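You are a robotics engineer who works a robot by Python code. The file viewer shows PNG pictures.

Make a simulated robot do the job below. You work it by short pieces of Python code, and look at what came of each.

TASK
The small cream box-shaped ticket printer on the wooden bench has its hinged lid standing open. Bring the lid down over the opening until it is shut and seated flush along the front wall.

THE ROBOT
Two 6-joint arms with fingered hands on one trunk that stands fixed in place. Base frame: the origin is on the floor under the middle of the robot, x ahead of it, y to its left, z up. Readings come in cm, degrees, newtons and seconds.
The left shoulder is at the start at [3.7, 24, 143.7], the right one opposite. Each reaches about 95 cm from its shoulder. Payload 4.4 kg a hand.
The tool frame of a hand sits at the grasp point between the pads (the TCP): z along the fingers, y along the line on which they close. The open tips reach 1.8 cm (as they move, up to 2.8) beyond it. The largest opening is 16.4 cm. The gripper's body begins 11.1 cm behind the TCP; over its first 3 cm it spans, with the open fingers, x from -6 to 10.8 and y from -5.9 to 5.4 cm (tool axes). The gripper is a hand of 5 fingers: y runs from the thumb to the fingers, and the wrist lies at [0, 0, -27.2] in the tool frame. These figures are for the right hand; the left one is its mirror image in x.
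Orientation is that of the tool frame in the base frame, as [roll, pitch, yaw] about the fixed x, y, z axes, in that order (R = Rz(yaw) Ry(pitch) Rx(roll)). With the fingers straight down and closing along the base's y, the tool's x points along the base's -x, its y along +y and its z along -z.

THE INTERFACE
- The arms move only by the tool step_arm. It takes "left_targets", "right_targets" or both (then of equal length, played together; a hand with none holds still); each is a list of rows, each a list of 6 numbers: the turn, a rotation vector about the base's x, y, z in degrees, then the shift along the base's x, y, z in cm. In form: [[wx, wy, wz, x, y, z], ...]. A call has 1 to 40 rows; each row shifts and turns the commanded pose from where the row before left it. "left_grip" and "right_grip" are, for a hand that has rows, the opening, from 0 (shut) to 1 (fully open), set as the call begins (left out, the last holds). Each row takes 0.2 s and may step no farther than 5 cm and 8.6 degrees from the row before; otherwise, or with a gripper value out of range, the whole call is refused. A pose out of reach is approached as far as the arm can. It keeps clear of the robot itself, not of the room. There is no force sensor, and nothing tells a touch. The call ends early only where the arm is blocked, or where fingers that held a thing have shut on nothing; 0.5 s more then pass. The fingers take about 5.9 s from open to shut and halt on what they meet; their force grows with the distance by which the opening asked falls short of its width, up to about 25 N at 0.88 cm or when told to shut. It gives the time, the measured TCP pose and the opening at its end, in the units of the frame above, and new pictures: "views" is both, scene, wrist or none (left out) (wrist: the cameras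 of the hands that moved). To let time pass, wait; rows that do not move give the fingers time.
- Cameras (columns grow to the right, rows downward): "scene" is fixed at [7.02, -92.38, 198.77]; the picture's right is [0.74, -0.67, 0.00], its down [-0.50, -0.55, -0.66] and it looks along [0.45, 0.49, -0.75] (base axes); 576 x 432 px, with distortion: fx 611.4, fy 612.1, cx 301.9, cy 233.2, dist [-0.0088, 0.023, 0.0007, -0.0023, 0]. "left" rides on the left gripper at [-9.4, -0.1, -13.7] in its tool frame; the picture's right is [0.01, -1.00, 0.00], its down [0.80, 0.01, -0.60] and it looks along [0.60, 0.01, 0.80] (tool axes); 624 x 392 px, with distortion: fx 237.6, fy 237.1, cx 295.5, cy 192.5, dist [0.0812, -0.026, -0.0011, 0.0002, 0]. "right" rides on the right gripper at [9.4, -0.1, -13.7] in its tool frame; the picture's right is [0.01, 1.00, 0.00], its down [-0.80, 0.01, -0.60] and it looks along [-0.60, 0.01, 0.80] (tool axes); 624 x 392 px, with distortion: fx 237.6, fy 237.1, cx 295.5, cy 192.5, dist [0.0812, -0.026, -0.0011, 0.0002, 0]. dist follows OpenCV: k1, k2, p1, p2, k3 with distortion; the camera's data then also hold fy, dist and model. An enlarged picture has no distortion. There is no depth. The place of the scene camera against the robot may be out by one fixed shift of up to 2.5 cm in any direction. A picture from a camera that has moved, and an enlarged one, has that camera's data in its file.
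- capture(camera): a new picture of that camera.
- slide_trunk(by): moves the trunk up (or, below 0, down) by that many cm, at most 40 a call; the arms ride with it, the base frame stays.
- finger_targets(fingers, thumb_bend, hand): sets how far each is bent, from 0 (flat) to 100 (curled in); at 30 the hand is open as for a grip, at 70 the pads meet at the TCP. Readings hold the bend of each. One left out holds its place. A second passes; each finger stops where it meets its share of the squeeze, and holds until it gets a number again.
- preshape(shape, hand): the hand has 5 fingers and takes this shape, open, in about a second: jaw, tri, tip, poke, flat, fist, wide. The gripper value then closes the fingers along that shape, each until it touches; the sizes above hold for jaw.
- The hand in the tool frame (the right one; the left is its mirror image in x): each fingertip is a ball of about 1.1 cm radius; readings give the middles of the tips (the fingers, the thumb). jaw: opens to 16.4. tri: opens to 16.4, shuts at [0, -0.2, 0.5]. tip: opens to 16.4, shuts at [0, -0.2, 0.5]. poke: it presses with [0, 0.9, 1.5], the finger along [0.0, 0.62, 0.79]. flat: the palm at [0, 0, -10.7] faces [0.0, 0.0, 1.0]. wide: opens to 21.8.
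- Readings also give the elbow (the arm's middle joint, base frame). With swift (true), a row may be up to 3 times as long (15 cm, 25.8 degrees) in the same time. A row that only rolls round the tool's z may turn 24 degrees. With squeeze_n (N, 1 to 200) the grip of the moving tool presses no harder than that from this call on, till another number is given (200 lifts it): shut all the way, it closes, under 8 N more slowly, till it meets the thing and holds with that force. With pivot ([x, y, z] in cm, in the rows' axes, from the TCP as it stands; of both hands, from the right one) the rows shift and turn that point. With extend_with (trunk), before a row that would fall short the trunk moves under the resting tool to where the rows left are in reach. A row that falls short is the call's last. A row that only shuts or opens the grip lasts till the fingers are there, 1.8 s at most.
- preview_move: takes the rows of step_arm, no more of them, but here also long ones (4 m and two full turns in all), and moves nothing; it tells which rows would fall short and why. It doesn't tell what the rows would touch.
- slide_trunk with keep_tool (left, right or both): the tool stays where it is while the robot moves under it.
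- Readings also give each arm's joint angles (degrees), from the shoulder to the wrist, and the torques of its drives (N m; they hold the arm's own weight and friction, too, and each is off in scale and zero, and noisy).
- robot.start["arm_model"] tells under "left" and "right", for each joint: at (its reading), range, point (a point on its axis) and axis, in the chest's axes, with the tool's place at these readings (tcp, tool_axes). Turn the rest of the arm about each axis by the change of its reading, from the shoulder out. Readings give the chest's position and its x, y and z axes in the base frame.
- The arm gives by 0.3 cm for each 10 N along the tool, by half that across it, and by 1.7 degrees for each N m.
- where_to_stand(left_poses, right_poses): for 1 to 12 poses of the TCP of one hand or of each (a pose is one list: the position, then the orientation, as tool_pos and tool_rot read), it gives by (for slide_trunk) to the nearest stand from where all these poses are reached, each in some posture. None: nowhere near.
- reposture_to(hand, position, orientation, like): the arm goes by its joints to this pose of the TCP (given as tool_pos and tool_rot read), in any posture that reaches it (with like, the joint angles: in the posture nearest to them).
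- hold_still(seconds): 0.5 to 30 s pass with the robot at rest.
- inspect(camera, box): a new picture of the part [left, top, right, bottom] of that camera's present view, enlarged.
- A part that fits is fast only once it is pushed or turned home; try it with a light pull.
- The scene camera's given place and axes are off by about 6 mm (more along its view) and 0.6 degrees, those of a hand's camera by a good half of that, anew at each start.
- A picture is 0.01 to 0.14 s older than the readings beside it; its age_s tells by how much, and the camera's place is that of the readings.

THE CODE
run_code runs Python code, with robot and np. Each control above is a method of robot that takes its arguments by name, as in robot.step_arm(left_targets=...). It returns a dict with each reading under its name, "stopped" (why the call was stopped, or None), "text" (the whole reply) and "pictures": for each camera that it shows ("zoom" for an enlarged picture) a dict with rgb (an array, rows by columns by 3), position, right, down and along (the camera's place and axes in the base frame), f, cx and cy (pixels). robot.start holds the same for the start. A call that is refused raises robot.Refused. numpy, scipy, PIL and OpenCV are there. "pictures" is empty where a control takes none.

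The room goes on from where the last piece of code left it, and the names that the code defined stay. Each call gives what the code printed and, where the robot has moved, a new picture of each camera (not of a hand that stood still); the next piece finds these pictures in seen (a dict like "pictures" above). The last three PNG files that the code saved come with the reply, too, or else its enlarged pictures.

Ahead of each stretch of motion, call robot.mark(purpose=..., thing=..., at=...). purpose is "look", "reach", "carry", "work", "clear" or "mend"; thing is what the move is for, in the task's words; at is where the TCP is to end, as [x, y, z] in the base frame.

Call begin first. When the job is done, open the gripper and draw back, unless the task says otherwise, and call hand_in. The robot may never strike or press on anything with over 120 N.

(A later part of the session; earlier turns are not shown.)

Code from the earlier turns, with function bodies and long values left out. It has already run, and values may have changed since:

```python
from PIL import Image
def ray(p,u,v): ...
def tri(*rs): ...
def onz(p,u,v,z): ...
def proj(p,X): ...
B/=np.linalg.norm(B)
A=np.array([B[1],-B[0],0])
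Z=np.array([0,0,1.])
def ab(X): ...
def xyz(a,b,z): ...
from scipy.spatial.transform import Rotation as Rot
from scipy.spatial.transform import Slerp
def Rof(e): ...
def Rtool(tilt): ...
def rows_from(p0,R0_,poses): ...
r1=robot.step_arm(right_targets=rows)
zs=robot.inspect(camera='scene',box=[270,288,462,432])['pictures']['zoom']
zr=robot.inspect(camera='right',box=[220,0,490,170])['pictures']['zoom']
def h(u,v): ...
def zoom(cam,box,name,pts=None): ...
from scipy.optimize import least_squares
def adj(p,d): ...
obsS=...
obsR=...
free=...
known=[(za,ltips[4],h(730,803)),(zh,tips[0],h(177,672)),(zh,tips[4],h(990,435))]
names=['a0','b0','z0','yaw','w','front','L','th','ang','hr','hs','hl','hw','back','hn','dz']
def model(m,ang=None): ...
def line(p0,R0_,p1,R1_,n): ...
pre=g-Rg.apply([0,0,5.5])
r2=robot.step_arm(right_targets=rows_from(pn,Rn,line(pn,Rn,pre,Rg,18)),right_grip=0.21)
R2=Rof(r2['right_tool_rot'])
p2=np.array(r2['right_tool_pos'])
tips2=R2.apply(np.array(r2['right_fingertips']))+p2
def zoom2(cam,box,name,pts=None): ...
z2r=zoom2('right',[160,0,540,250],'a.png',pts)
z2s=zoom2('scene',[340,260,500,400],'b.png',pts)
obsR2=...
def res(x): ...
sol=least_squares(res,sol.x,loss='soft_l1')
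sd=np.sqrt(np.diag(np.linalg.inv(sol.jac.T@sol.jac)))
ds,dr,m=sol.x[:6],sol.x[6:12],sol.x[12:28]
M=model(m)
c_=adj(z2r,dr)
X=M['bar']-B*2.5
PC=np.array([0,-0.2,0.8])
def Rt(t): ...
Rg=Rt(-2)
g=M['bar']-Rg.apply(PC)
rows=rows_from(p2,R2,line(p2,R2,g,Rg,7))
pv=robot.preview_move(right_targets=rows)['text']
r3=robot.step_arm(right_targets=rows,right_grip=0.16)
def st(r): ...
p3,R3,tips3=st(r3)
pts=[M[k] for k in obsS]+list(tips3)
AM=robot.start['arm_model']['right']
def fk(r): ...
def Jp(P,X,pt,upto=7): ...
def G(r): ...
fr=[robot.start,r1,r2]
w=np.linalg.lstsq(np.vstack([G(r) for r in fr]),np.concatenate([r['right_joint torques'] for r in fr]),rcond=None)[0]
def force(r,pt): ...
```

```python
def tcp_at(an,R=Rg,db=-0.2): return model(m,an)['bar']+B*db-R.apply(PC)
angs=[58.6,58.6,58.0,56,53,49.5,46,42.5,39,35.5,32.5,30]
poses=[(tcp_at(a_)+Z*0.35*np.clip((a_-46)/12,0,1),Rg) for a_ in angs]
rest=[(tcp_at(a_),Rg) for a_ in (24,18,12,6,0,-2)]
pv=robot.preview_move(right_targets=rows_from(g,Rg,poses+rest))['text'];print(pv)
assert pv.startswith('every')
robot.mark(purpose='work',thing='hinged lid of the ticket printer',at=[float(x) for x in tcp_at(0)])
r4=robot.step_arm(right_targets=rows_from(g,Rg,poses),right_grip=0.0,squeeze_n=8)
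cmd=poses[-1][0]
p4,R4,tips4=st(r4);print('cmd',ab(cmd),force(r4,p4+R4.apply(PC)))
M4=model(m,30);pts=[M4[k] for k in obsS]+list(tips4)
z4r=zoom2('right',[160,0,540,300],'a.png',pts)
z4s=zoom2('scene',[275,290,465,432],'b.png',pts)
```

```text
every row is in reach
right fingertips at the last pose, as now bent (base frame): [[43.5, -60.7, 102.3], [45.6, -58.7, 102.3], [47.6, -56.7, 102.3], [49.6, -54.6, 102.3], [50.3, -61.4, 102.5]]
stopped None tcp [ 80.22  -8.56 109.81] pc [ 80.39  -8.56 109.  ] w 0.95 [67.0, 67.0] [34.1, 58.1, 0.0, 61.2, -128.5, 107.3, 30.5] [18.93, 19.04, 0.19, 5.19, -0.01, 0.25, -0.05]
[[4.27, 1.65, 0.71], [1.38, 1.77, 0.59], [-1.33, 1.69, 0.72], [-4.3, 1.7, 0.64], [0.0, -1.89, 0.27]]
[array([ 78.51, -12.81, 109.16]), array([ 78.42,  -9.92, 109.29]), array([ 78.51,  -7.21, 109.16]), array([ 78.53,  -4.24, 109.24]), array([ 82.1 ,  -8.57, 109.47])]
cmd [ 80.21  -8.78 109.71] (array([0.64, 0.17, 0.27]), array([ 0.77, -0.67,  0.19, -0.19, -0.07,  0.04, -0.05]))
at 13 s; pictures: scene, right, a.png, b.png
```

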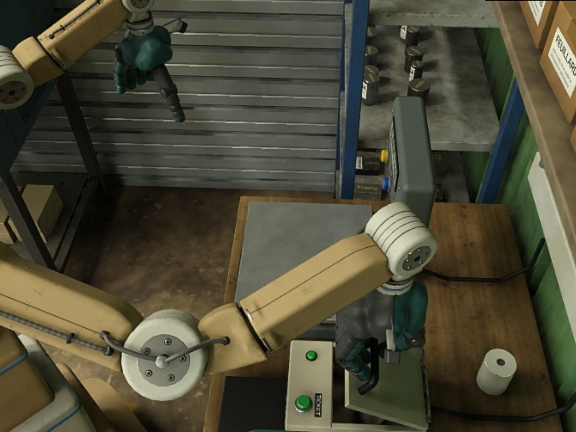

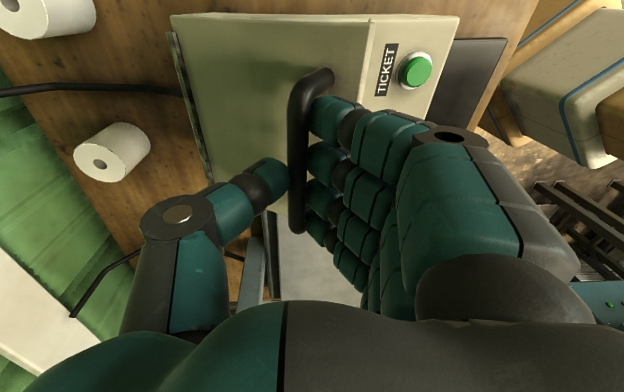

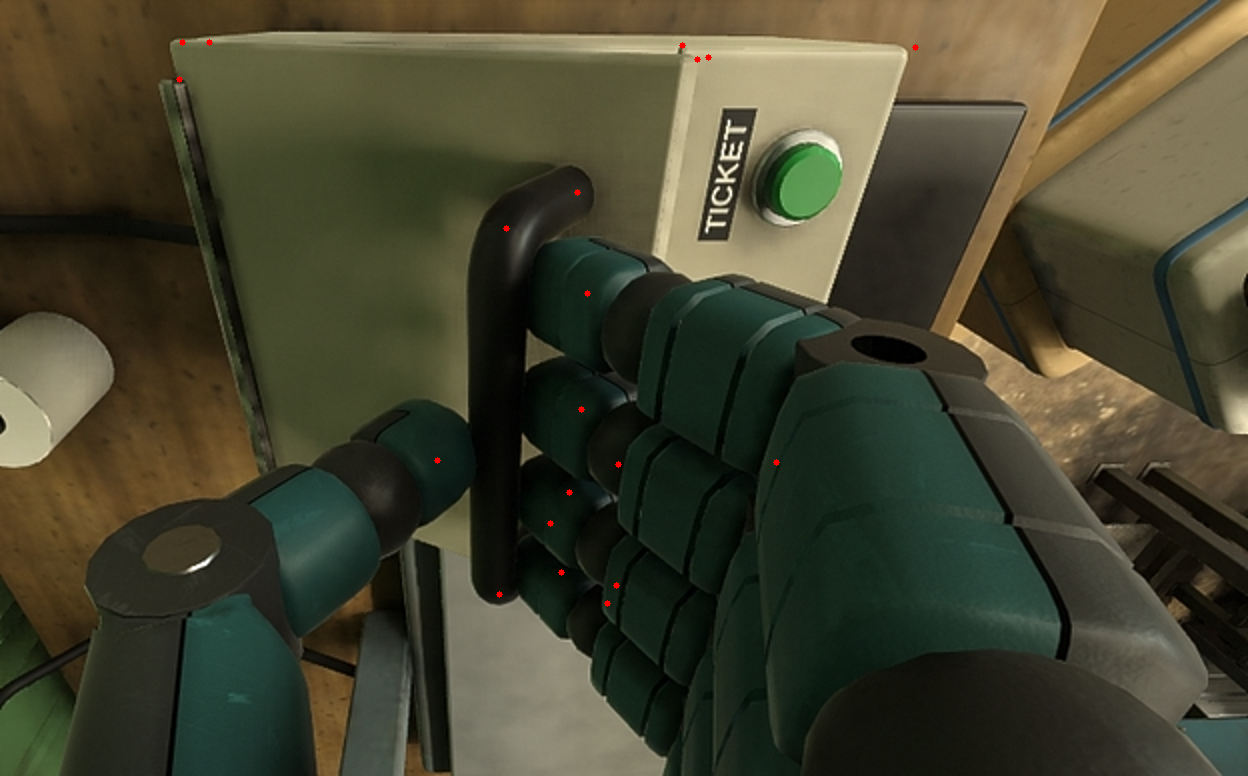

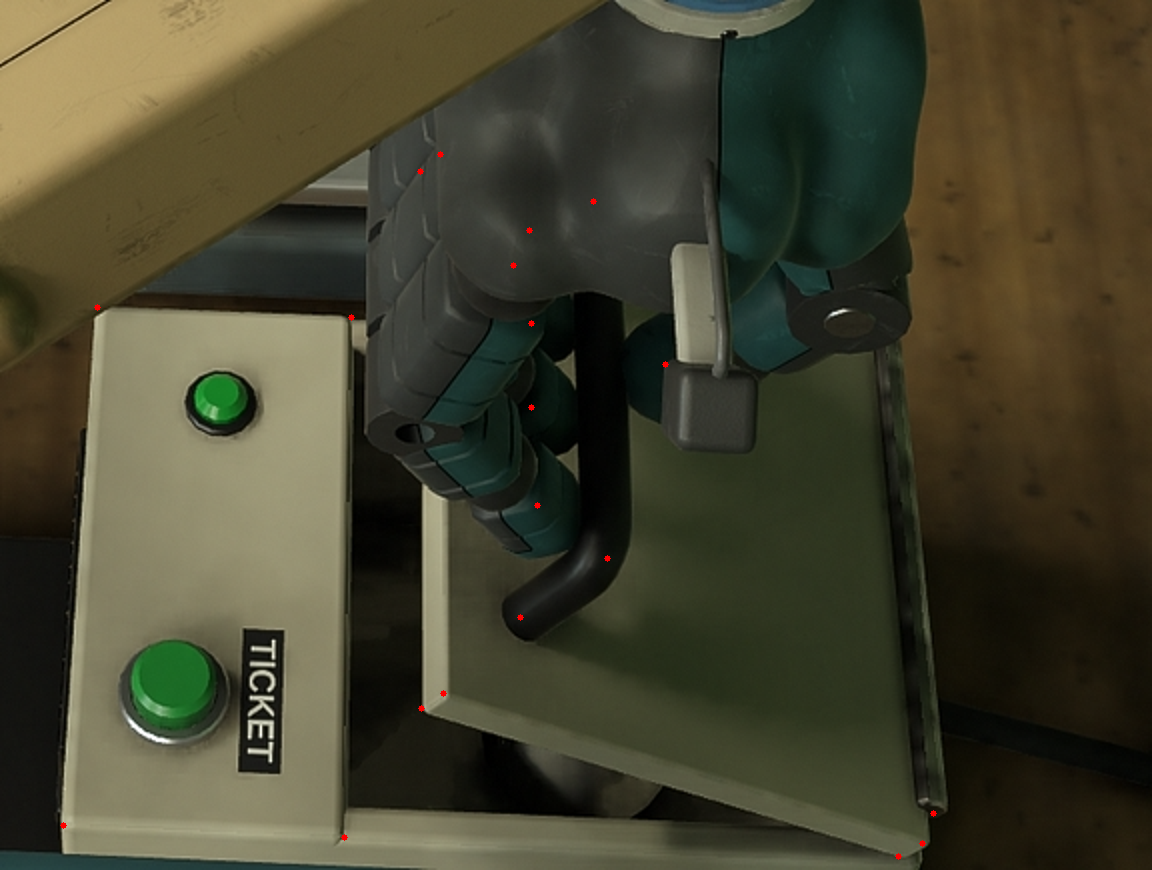

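```python
angs=[28,24.5,20.5,16.5,12.5,9,6,3.5,1.5,0,-1]
poses=[(tcp_at(a_),Rg) for a_ in angs]
robot.mark(purpose='work',thing='hinged lid of the ticket printer',at=[float(x) for x in poses[-1][0]])
r5=robot.step_arm(right_targets=rows_from(cmd,Rg,poses))
cmd=poses[-1][0]
p5,R5,tips5=st(r5);print('cmd',ab(cmd),force(r5,p5+R5.apply(PC)))
M5=model(m,0);pts=[M5[k] for k in obsS]+list(tips5)
z5r=zoom2('right',[100,0,500,280],'a.png',pts)
z5s=zoom2('scene',[275,290,465,432],'b.png',pts)
z5c=zoom2('scene',[310,396,358,432],'c.png')
```

```text
stopped None tcp [ 76.35  -8.43 103.27] pc [ 76.53  -8.43 102.46] w 1.0 [68.0, 67.0] [23.5, 55.8, 0.0, 71.2, -126.6, 102.5, 36.5] [13.47, 16.26, 0.07, 4.94, 1.3, 1.64, 0.03]
[[4.27, 1.46, 0.53], [1.46, 1.53, 0.53], [-1.46, 1.53, 0.58], [-4.31, 1.45, 0.55], [-0.05, -1.98, 0.37]]
[array([ 74.84, -12.69, 102.8 ]), array([ 74.79,  -9.88, 102.79]), array([ 74.82,  -6.96, 102.73]), array([ 74.92,  -4.11, 102.75]), array([ 78.32,  -8.4 , 102.84])]
cmd [ 76.29  -8.75 103.08] (array([ 7.3 , -0.42,  2.69]), array([-0.08, -0.04,  0.07,  0.11, -0.01, -0.  ,  0.04]))
at 16 s; pictures: scene, right, a.png, b.png, c.png
```

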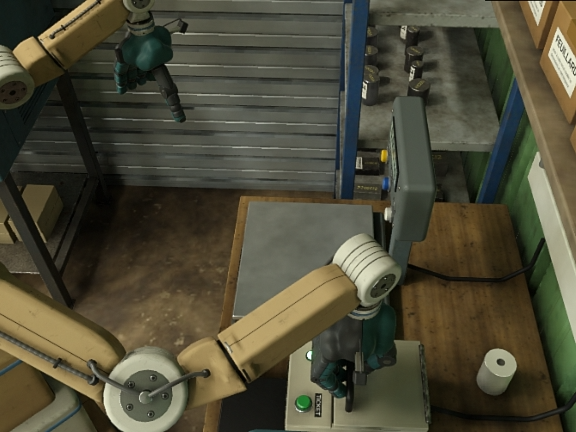

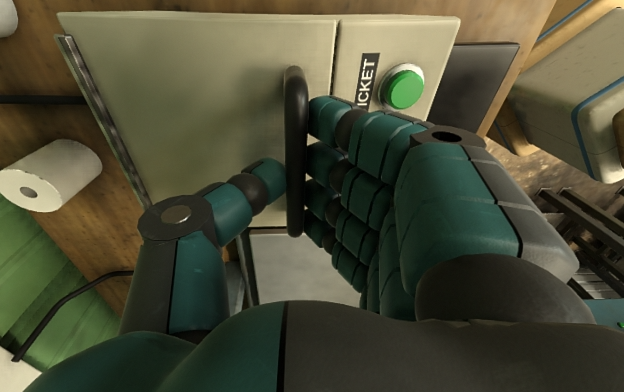

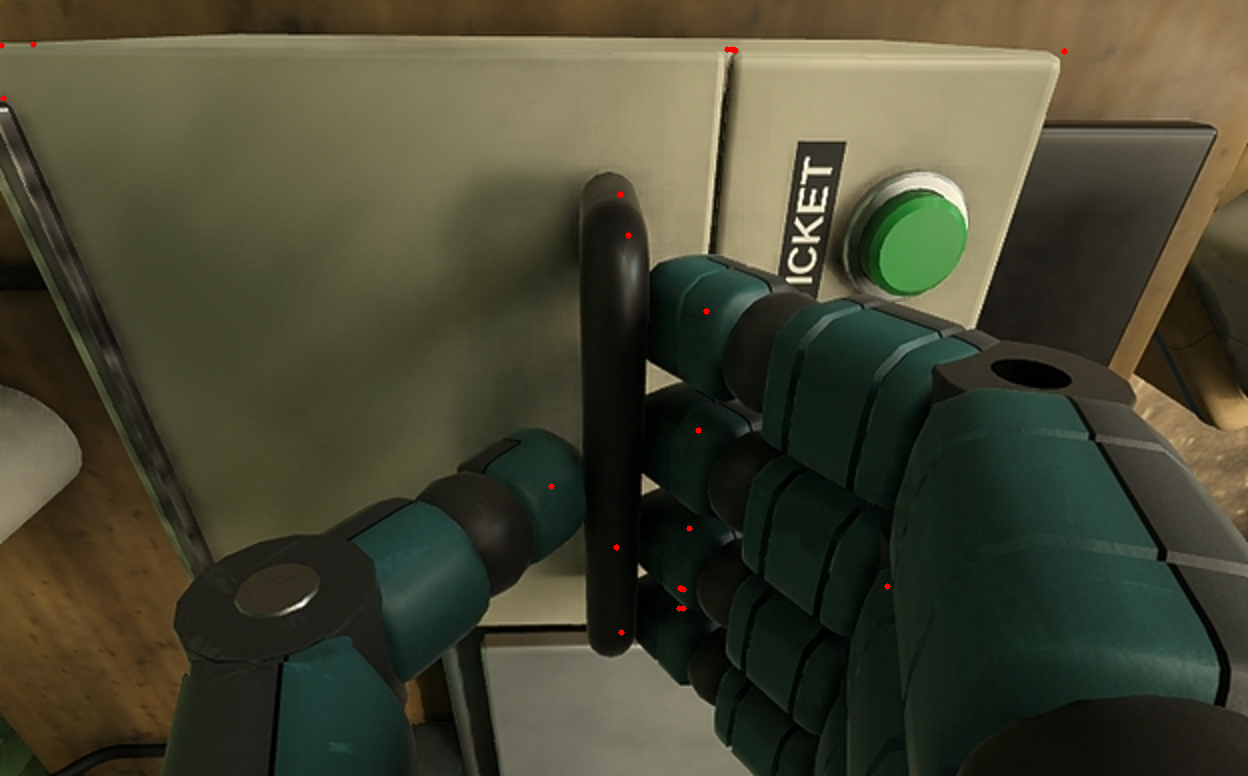

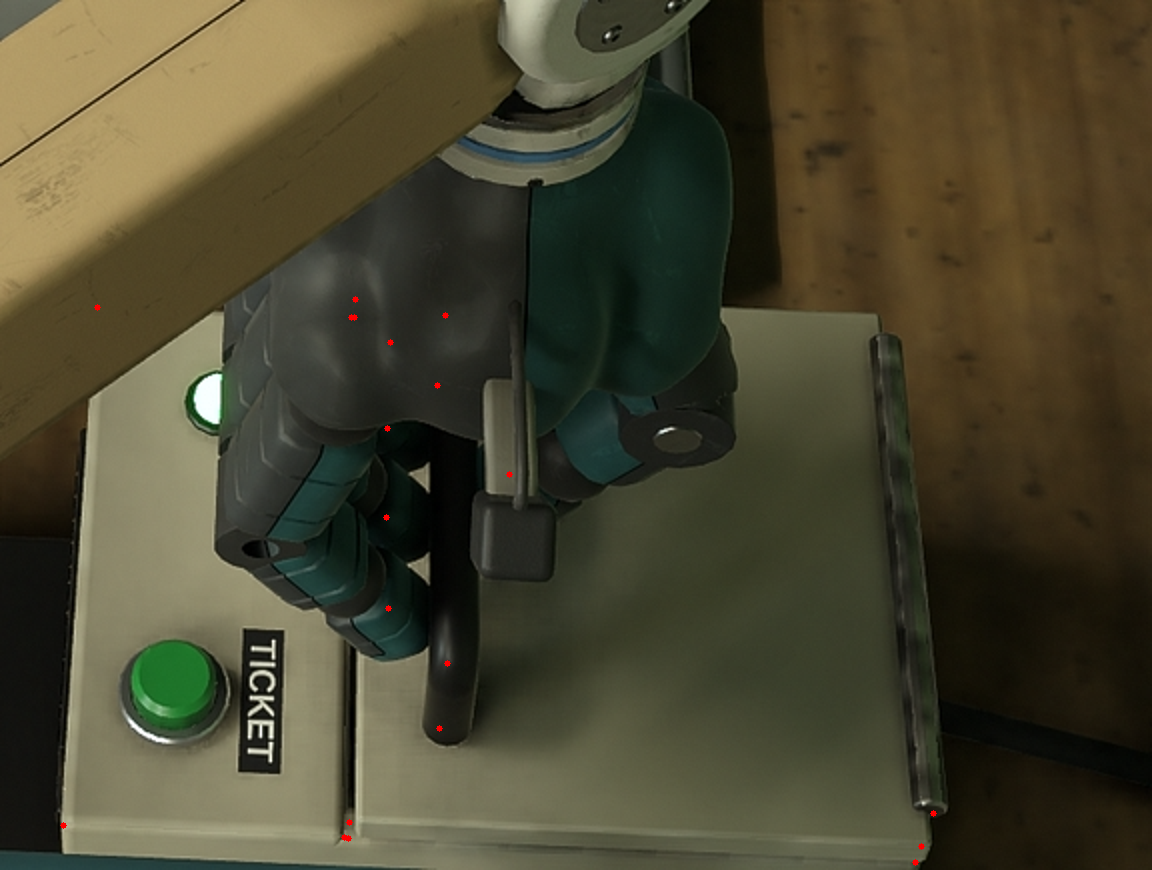

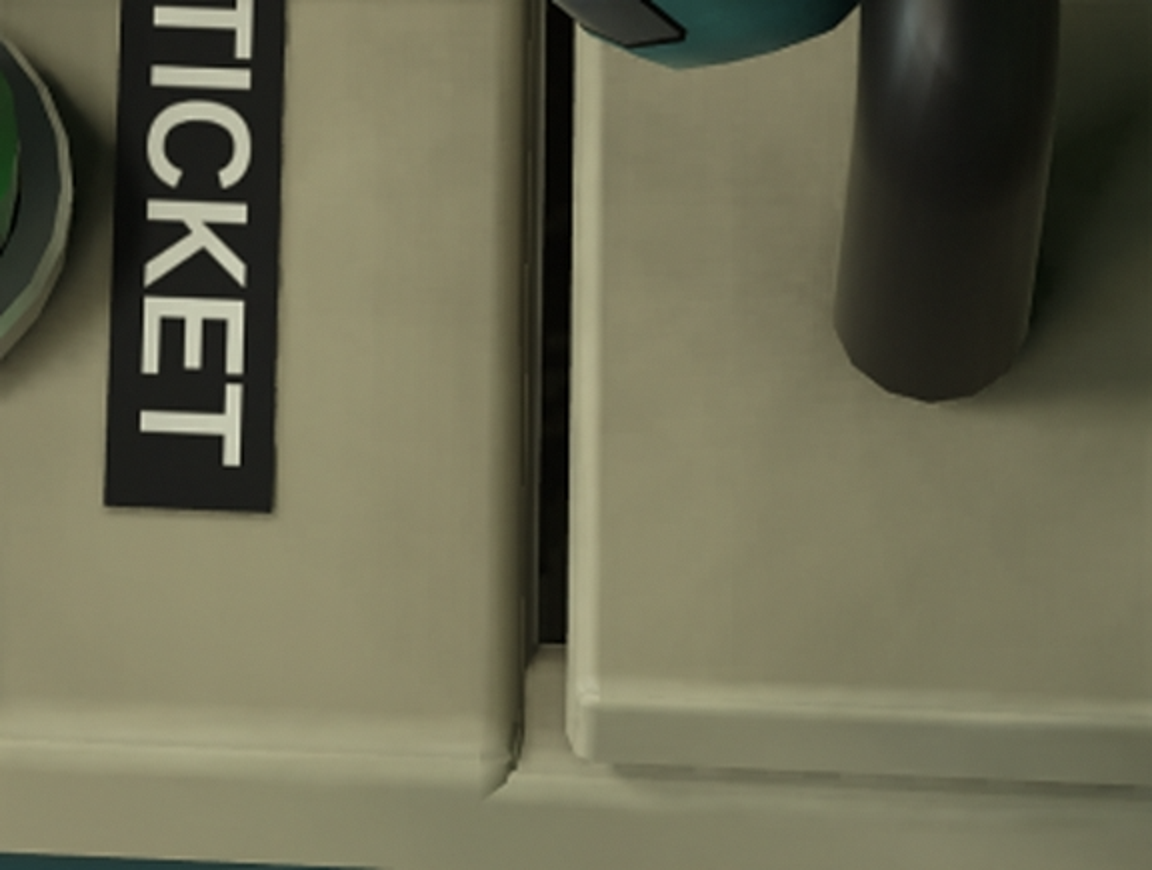

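```python
def seam(name):
    z=robot.inspect(camera='scene',box=[326,354,430,432])['pictures']['zoom']
    im=z['rgb'][385:,:]
    a=np.array(Image.fromarray(im).resize((1152,im.shape[0]*10),Image.BICUBIC)).astype(float)
    a=np.clip((a-50)*2.2,0,255).astype(np.uint8);Image.fromarray(a).save(name);return z
s5=seam('a.png')
z5d=zoom2('scene',[390,396,438,432],'b.png')
z5e=zoom2('right',[290,0,394,65],'c.png')
```

```text
at 16 s; pictures: a.png, b.png, c.png
```

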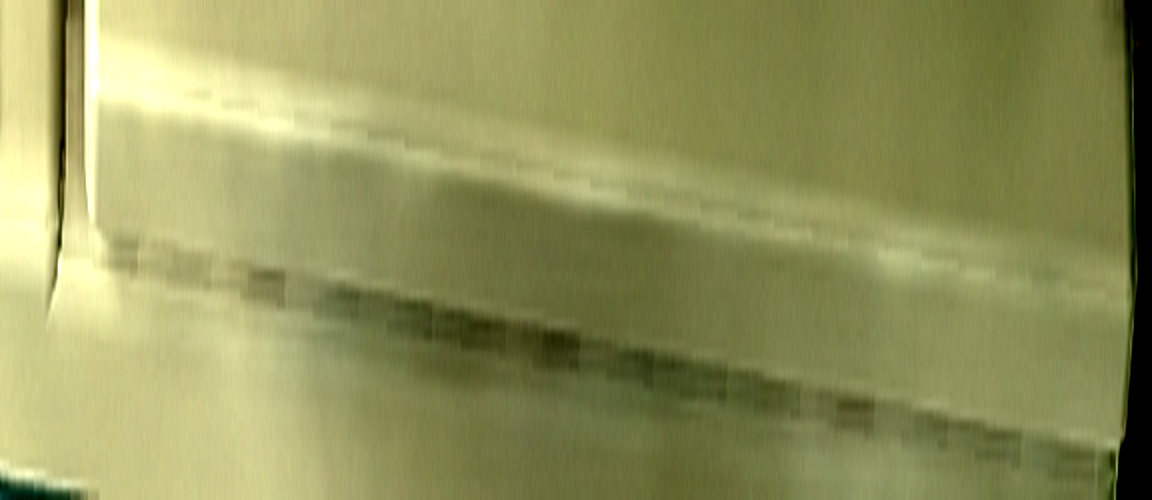

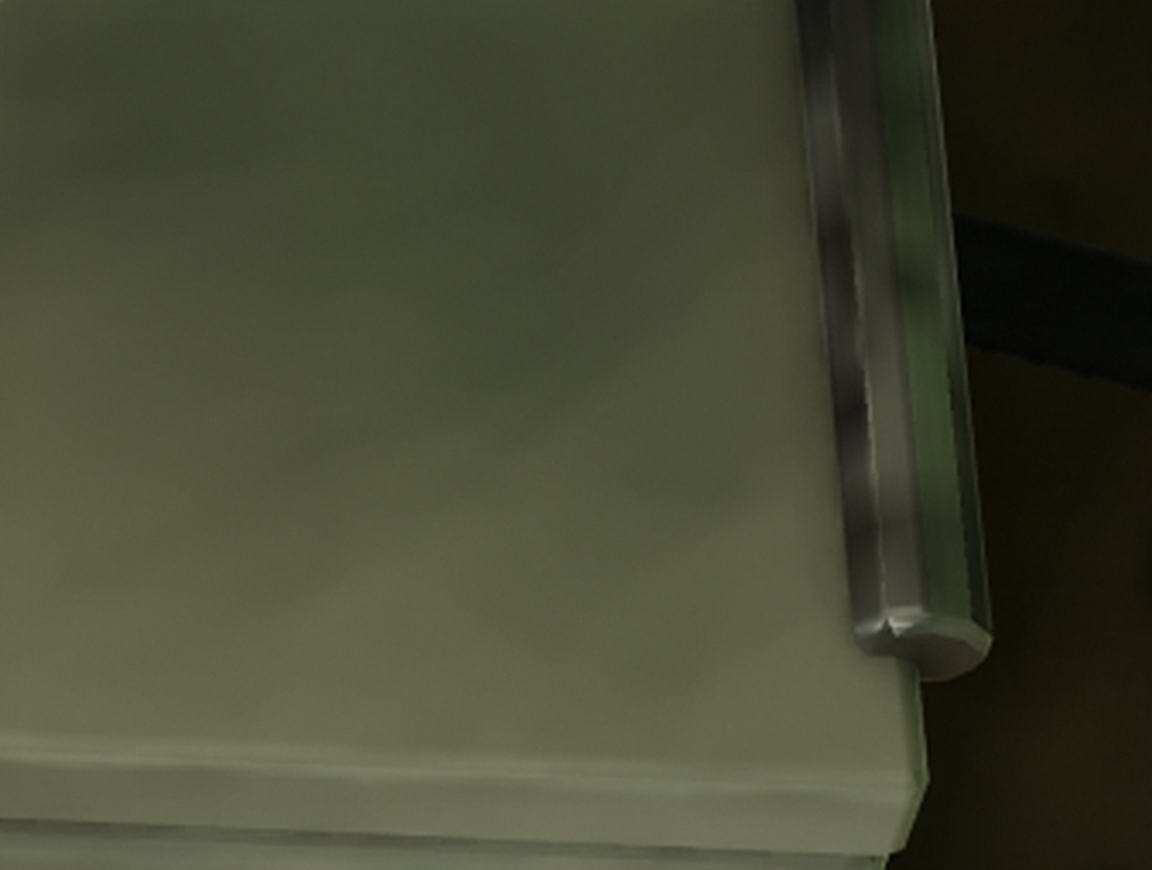

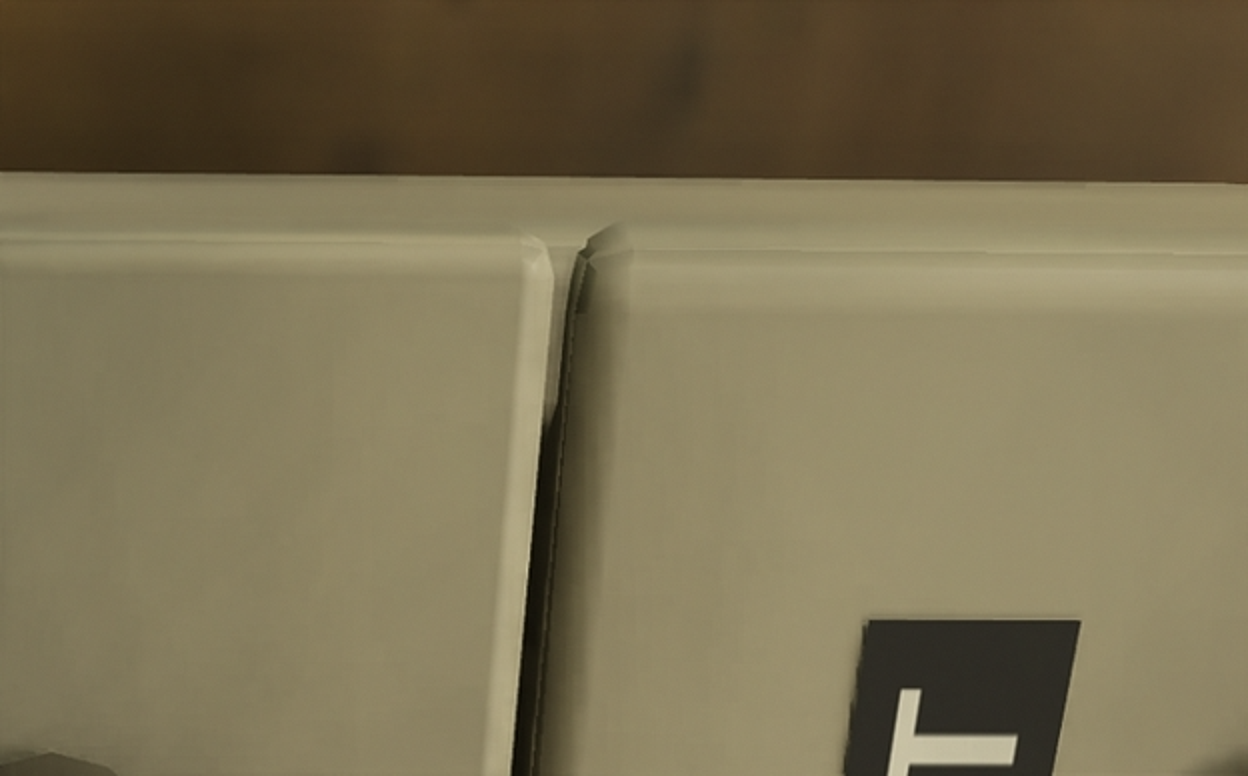

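```python
d=A*0.1-Z*0.4
robot.mark(purpose='work',thing='hinged lid of the ticket printer',at=[float(x) for x in cmd+d])
r6=robot.step_arm(right_targets=[[0,0,0,*map(float,d/2)]]*2,right_grip=0.0,squeeze_n=15)
cmd=cmd+d
p6,R6,tips6=st(r6);print('cmd',ab(cmd),force(r6,p6+R6.apply(PC)))
s6=seam('a.png')
z6c=zoom2('scene',[310,396,358,432],'c.png')
```

```text
stopped None tcp [ 76.47  -8.54 102.72] pc [ 76.64  -8.54 101.91] w 0.9 [69.0, 68.0] [23.4, 55.5, 0.0, 70.5, -126.9, 102.1, 35.9] [14.65, 17.64, -0.21, 5.43, 1.21, 1.98, 0.11]
[[4.26, 1.29, 0.49], [1.48, 1.32, 0.53], [-1.42, 1.35, 0.35], [-4.36, 1.3, 0.53], [0.03, -1.77, 0.31]]
[array([ 75.13, -12.79, 102.28]), array([ 75.12, -10.  , 102.24]), array([ 75.12,  -7.1 , 102.41]), array([ 75.19,  -4.17, 102.23]), array([ 78.23,  -8.58, 102.35])]
cmd [ 76.39  -8.75 102.68] (array([ 8.05,  0.43, -1.03]), array([ 0.09, -0.2 , -0.21,  0.08, -0.02,  0.01,  0.12]))
at 17 s; pictures: scene, right, a.png, c.png
```

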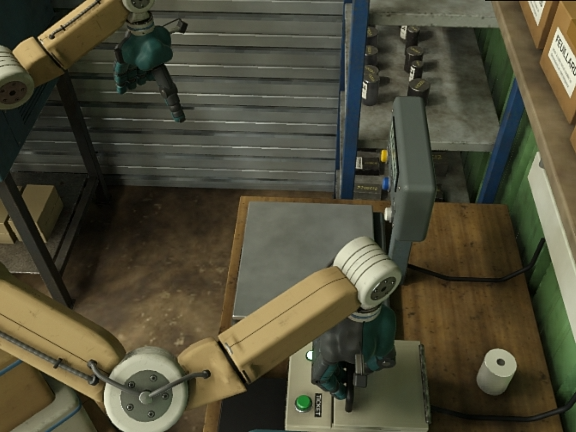

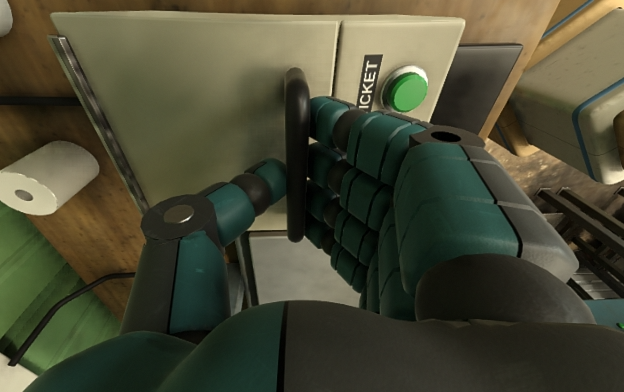

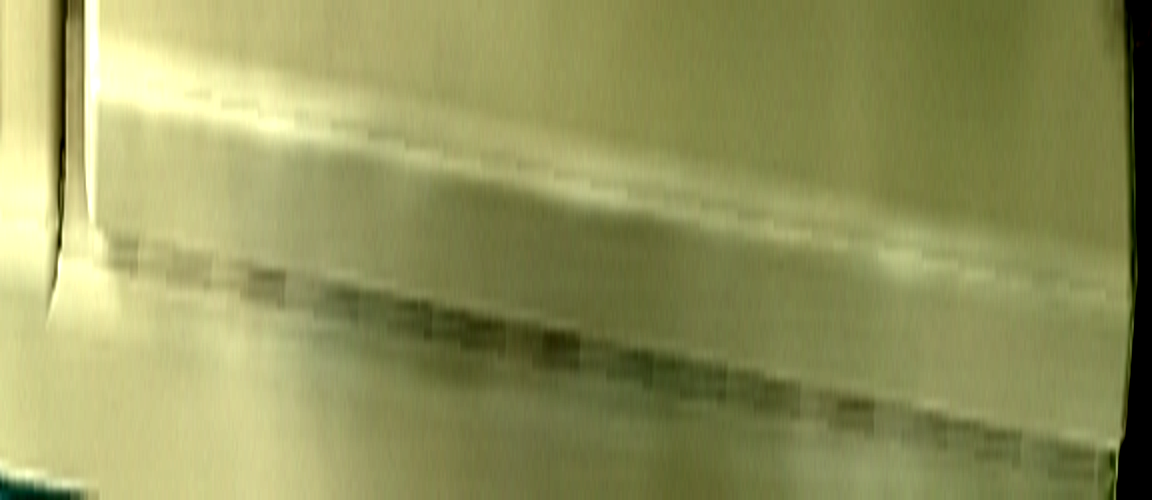

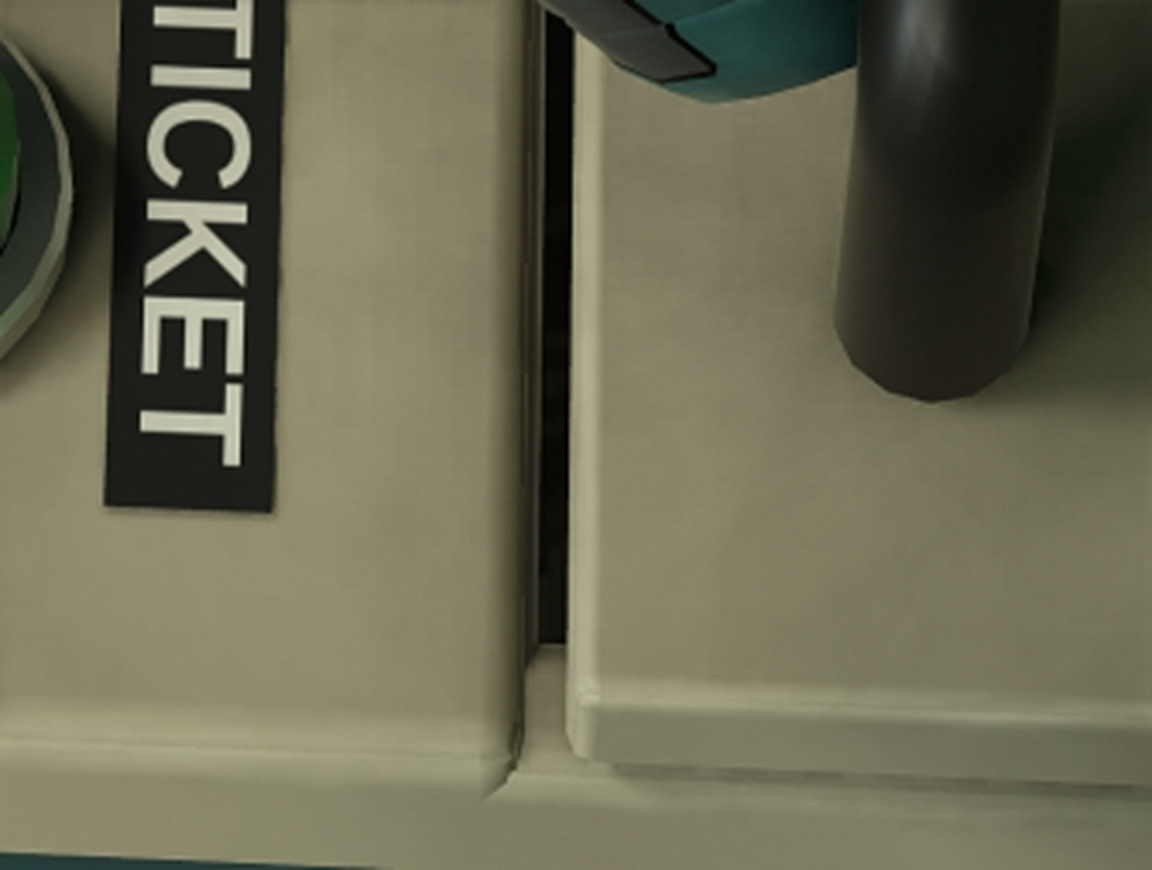

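```python
end=xyz(71,-6,121)
poses=[(cmd,Rg)]*4
sl=Slerp([0,1],Rot.concatenate([Rg,Rt(12)]));n=12
for i in range(1,n+1):
    t=i/n;s=t*t*(3-2*t)*0.75+0.25*t;s2=max(0,(s-0.15)/0.85)**1.5
    p=cmd+(end-cmd)*np.array([s2,s2,s]);poses.append((p,sl(max(0,(s-0.1)/0.9))))
rows=rows_from(cmd,Rg,poses)
pv=robot.preview_move(right_targets=rows)['text'];print(pv)
assert pv.startswith('every')
robot.mark(purpose='clear',thing='hinged lid of the ticket printer',at=[float(x) for x in end])
r7=robot.step_arm(right_targets=rows,right_grip=0.6,squeeze_n=200)
p7,R7,tips7=st(r7)
s7=seam('a.png')
z7=zoom2('scene',[270,288,462,432],'b.png')
z7c=zoom2('scene',[310,396,358,432],'c.png')
```

```text
every row is in reach
right fingertips at the last pose, as now bent (base frame): [[42.7, -56.0, 120.3], [44.8, -54.0, 120.3], [46.7, -52.0, 120.3], [48.8, -50.0, 120.3], [47.9, -55.1, 121.2]]
stopped None tcp [ 70.97  -5.68 120.97] pc [ 71.33  -5.69 120.23] w 9.83 [46.0, 46.0] [21.1, 74.5, 0.0, 104.1, -110.7, 107.7, 62.5] [14.36, 18.24, -0.04, 1.18, -0.48, -0.04, -0.01]
[[4.38, 5.98, 0.74], [1.45, 6.09, 0.67], [-1.39, 5.91, 0.72], [-4.27, 5.92, 0.65], [-0.02, -6.42, 0.33]]
[array([ 65.22, -10.  , 119.03]), array([ 65.14,  -7.06, 119.06]), array([ 65.36,  -4.23, 119.04]), array([ 65.37,  -1.35, 119.1 ]), array([ 77.32,  -5.73, 121.97])]
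at 22 s; pictures: scene, right, a.png, b.png, c.png
```

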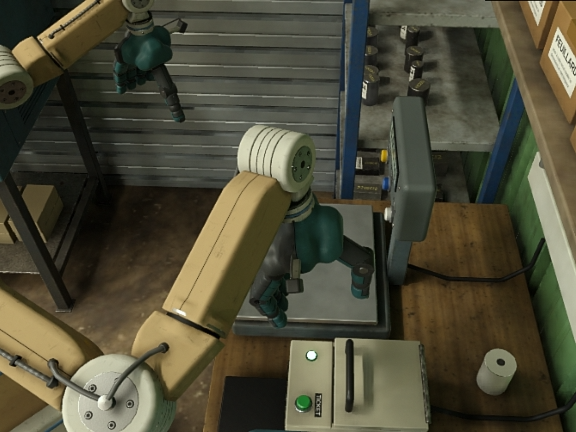

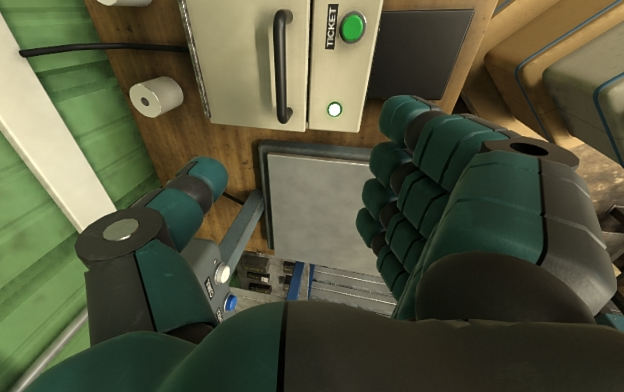

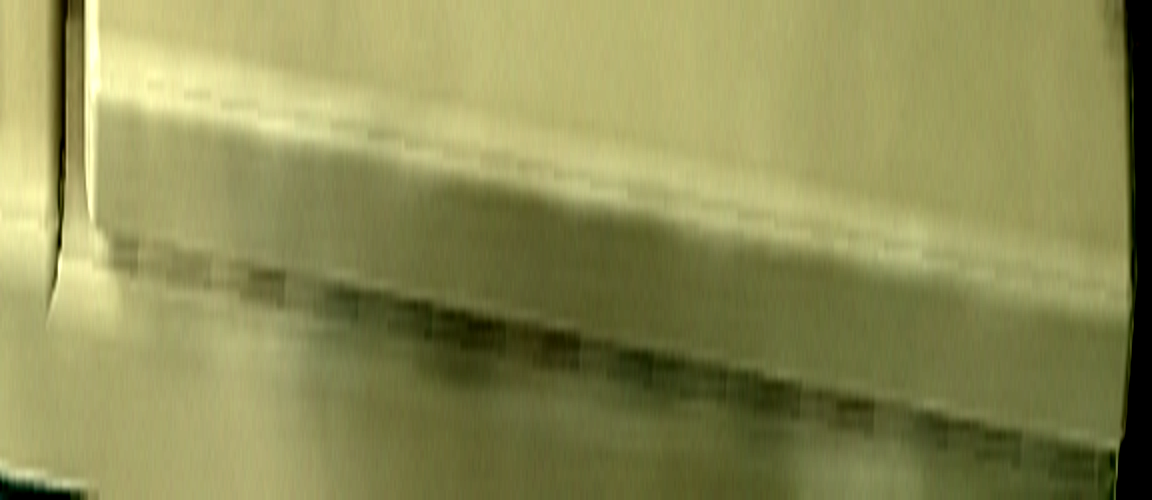

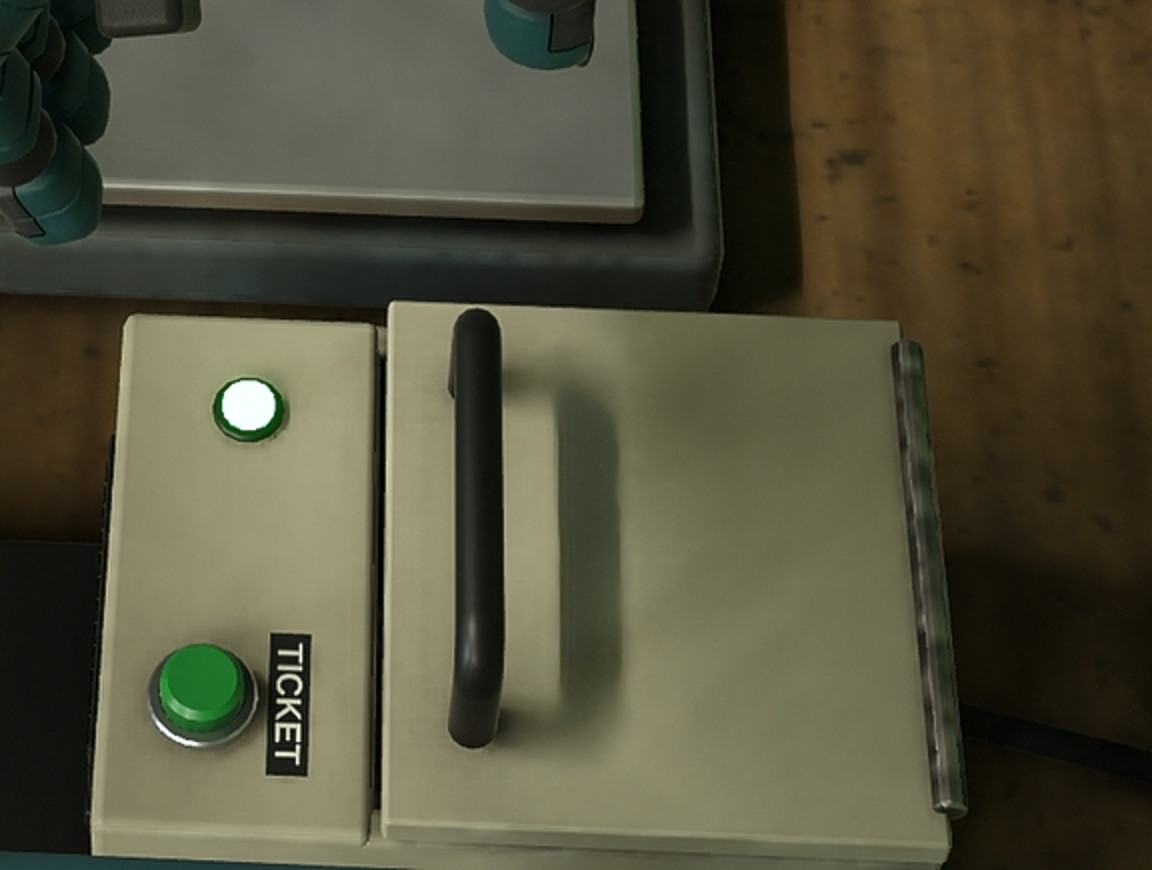

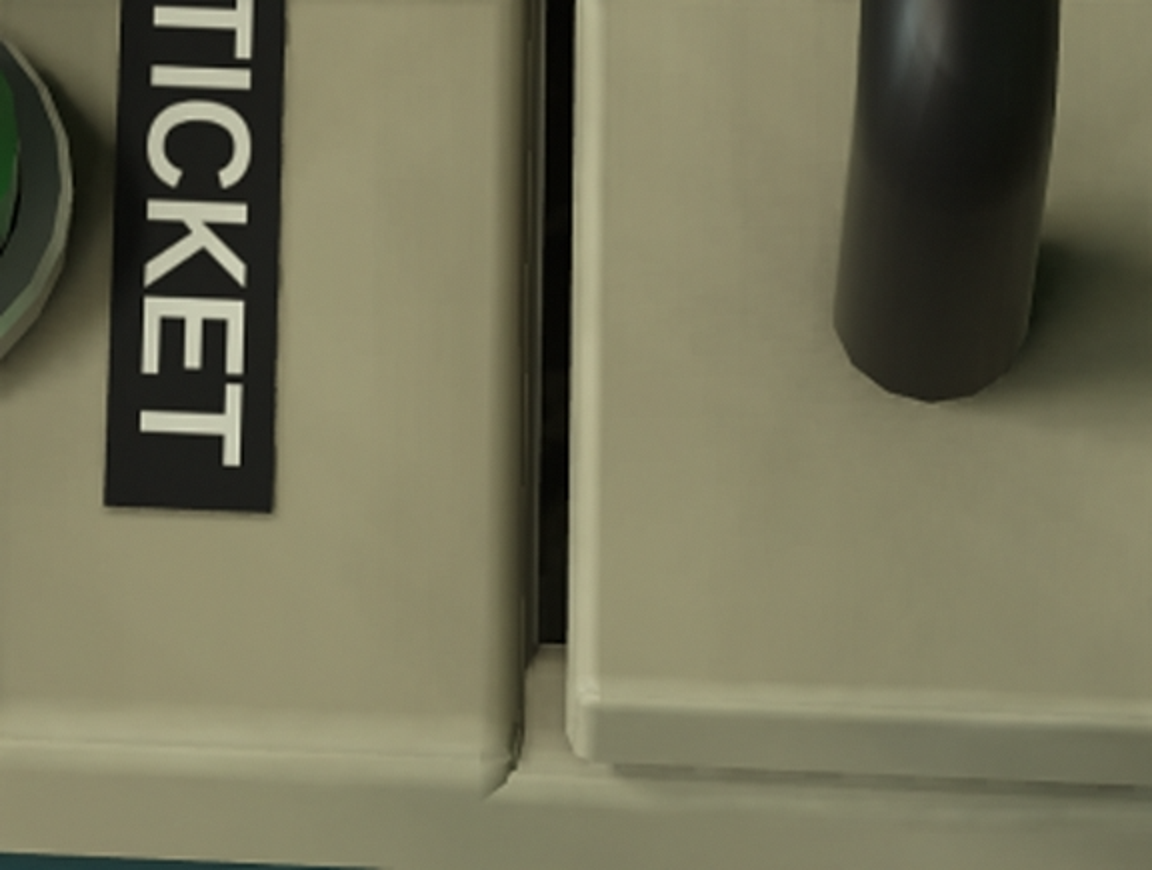

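```python
from scipy.ndimage import gaussian_filter
def edge(img,x0,x1,y0,y1,sign,hw=3):
    g_=gaussian_filter(img.astype(float)[...,2],0.7);d=np.gradient(g_,axis=0)*sign;xs=np.arange(x0,x1);ys=[]
    for x in xs:
        yc=int(round(y0+(y1-y0)*(x-x0)/(x1-x0)));w_=np.clip(d[yc-hw:yc+hw+1,x],0,None)**2
        ys.append((w_*np.arange(yc-hw,yc+hw+1)).sum()/w_.sum())
    return np.polyfit(xs,ys,1)
e1=edge(z7['rgb'],256,445,153,160,1);e2=edge(zs['rgb'],192,328,163,168,1);e3=edge(z7['rgb'],70,182,157,161,1)
print('slopes lid %.4f wall %.4f deck %.4f'%(e1[0],e2[0],e3[0]),'lid angle about %.2f deg'%np.degrees((e1[0]-(e2[0]+e3[0])/2)/0.52))
```

```text
slopes lid 0.0413 wall 0.0413 deck 0.0382 lid angle about 0.17 deg
at 22 s; pictures: none, as the robot has not moved
```

Request:
hand_in()

```text
Handed in.
```

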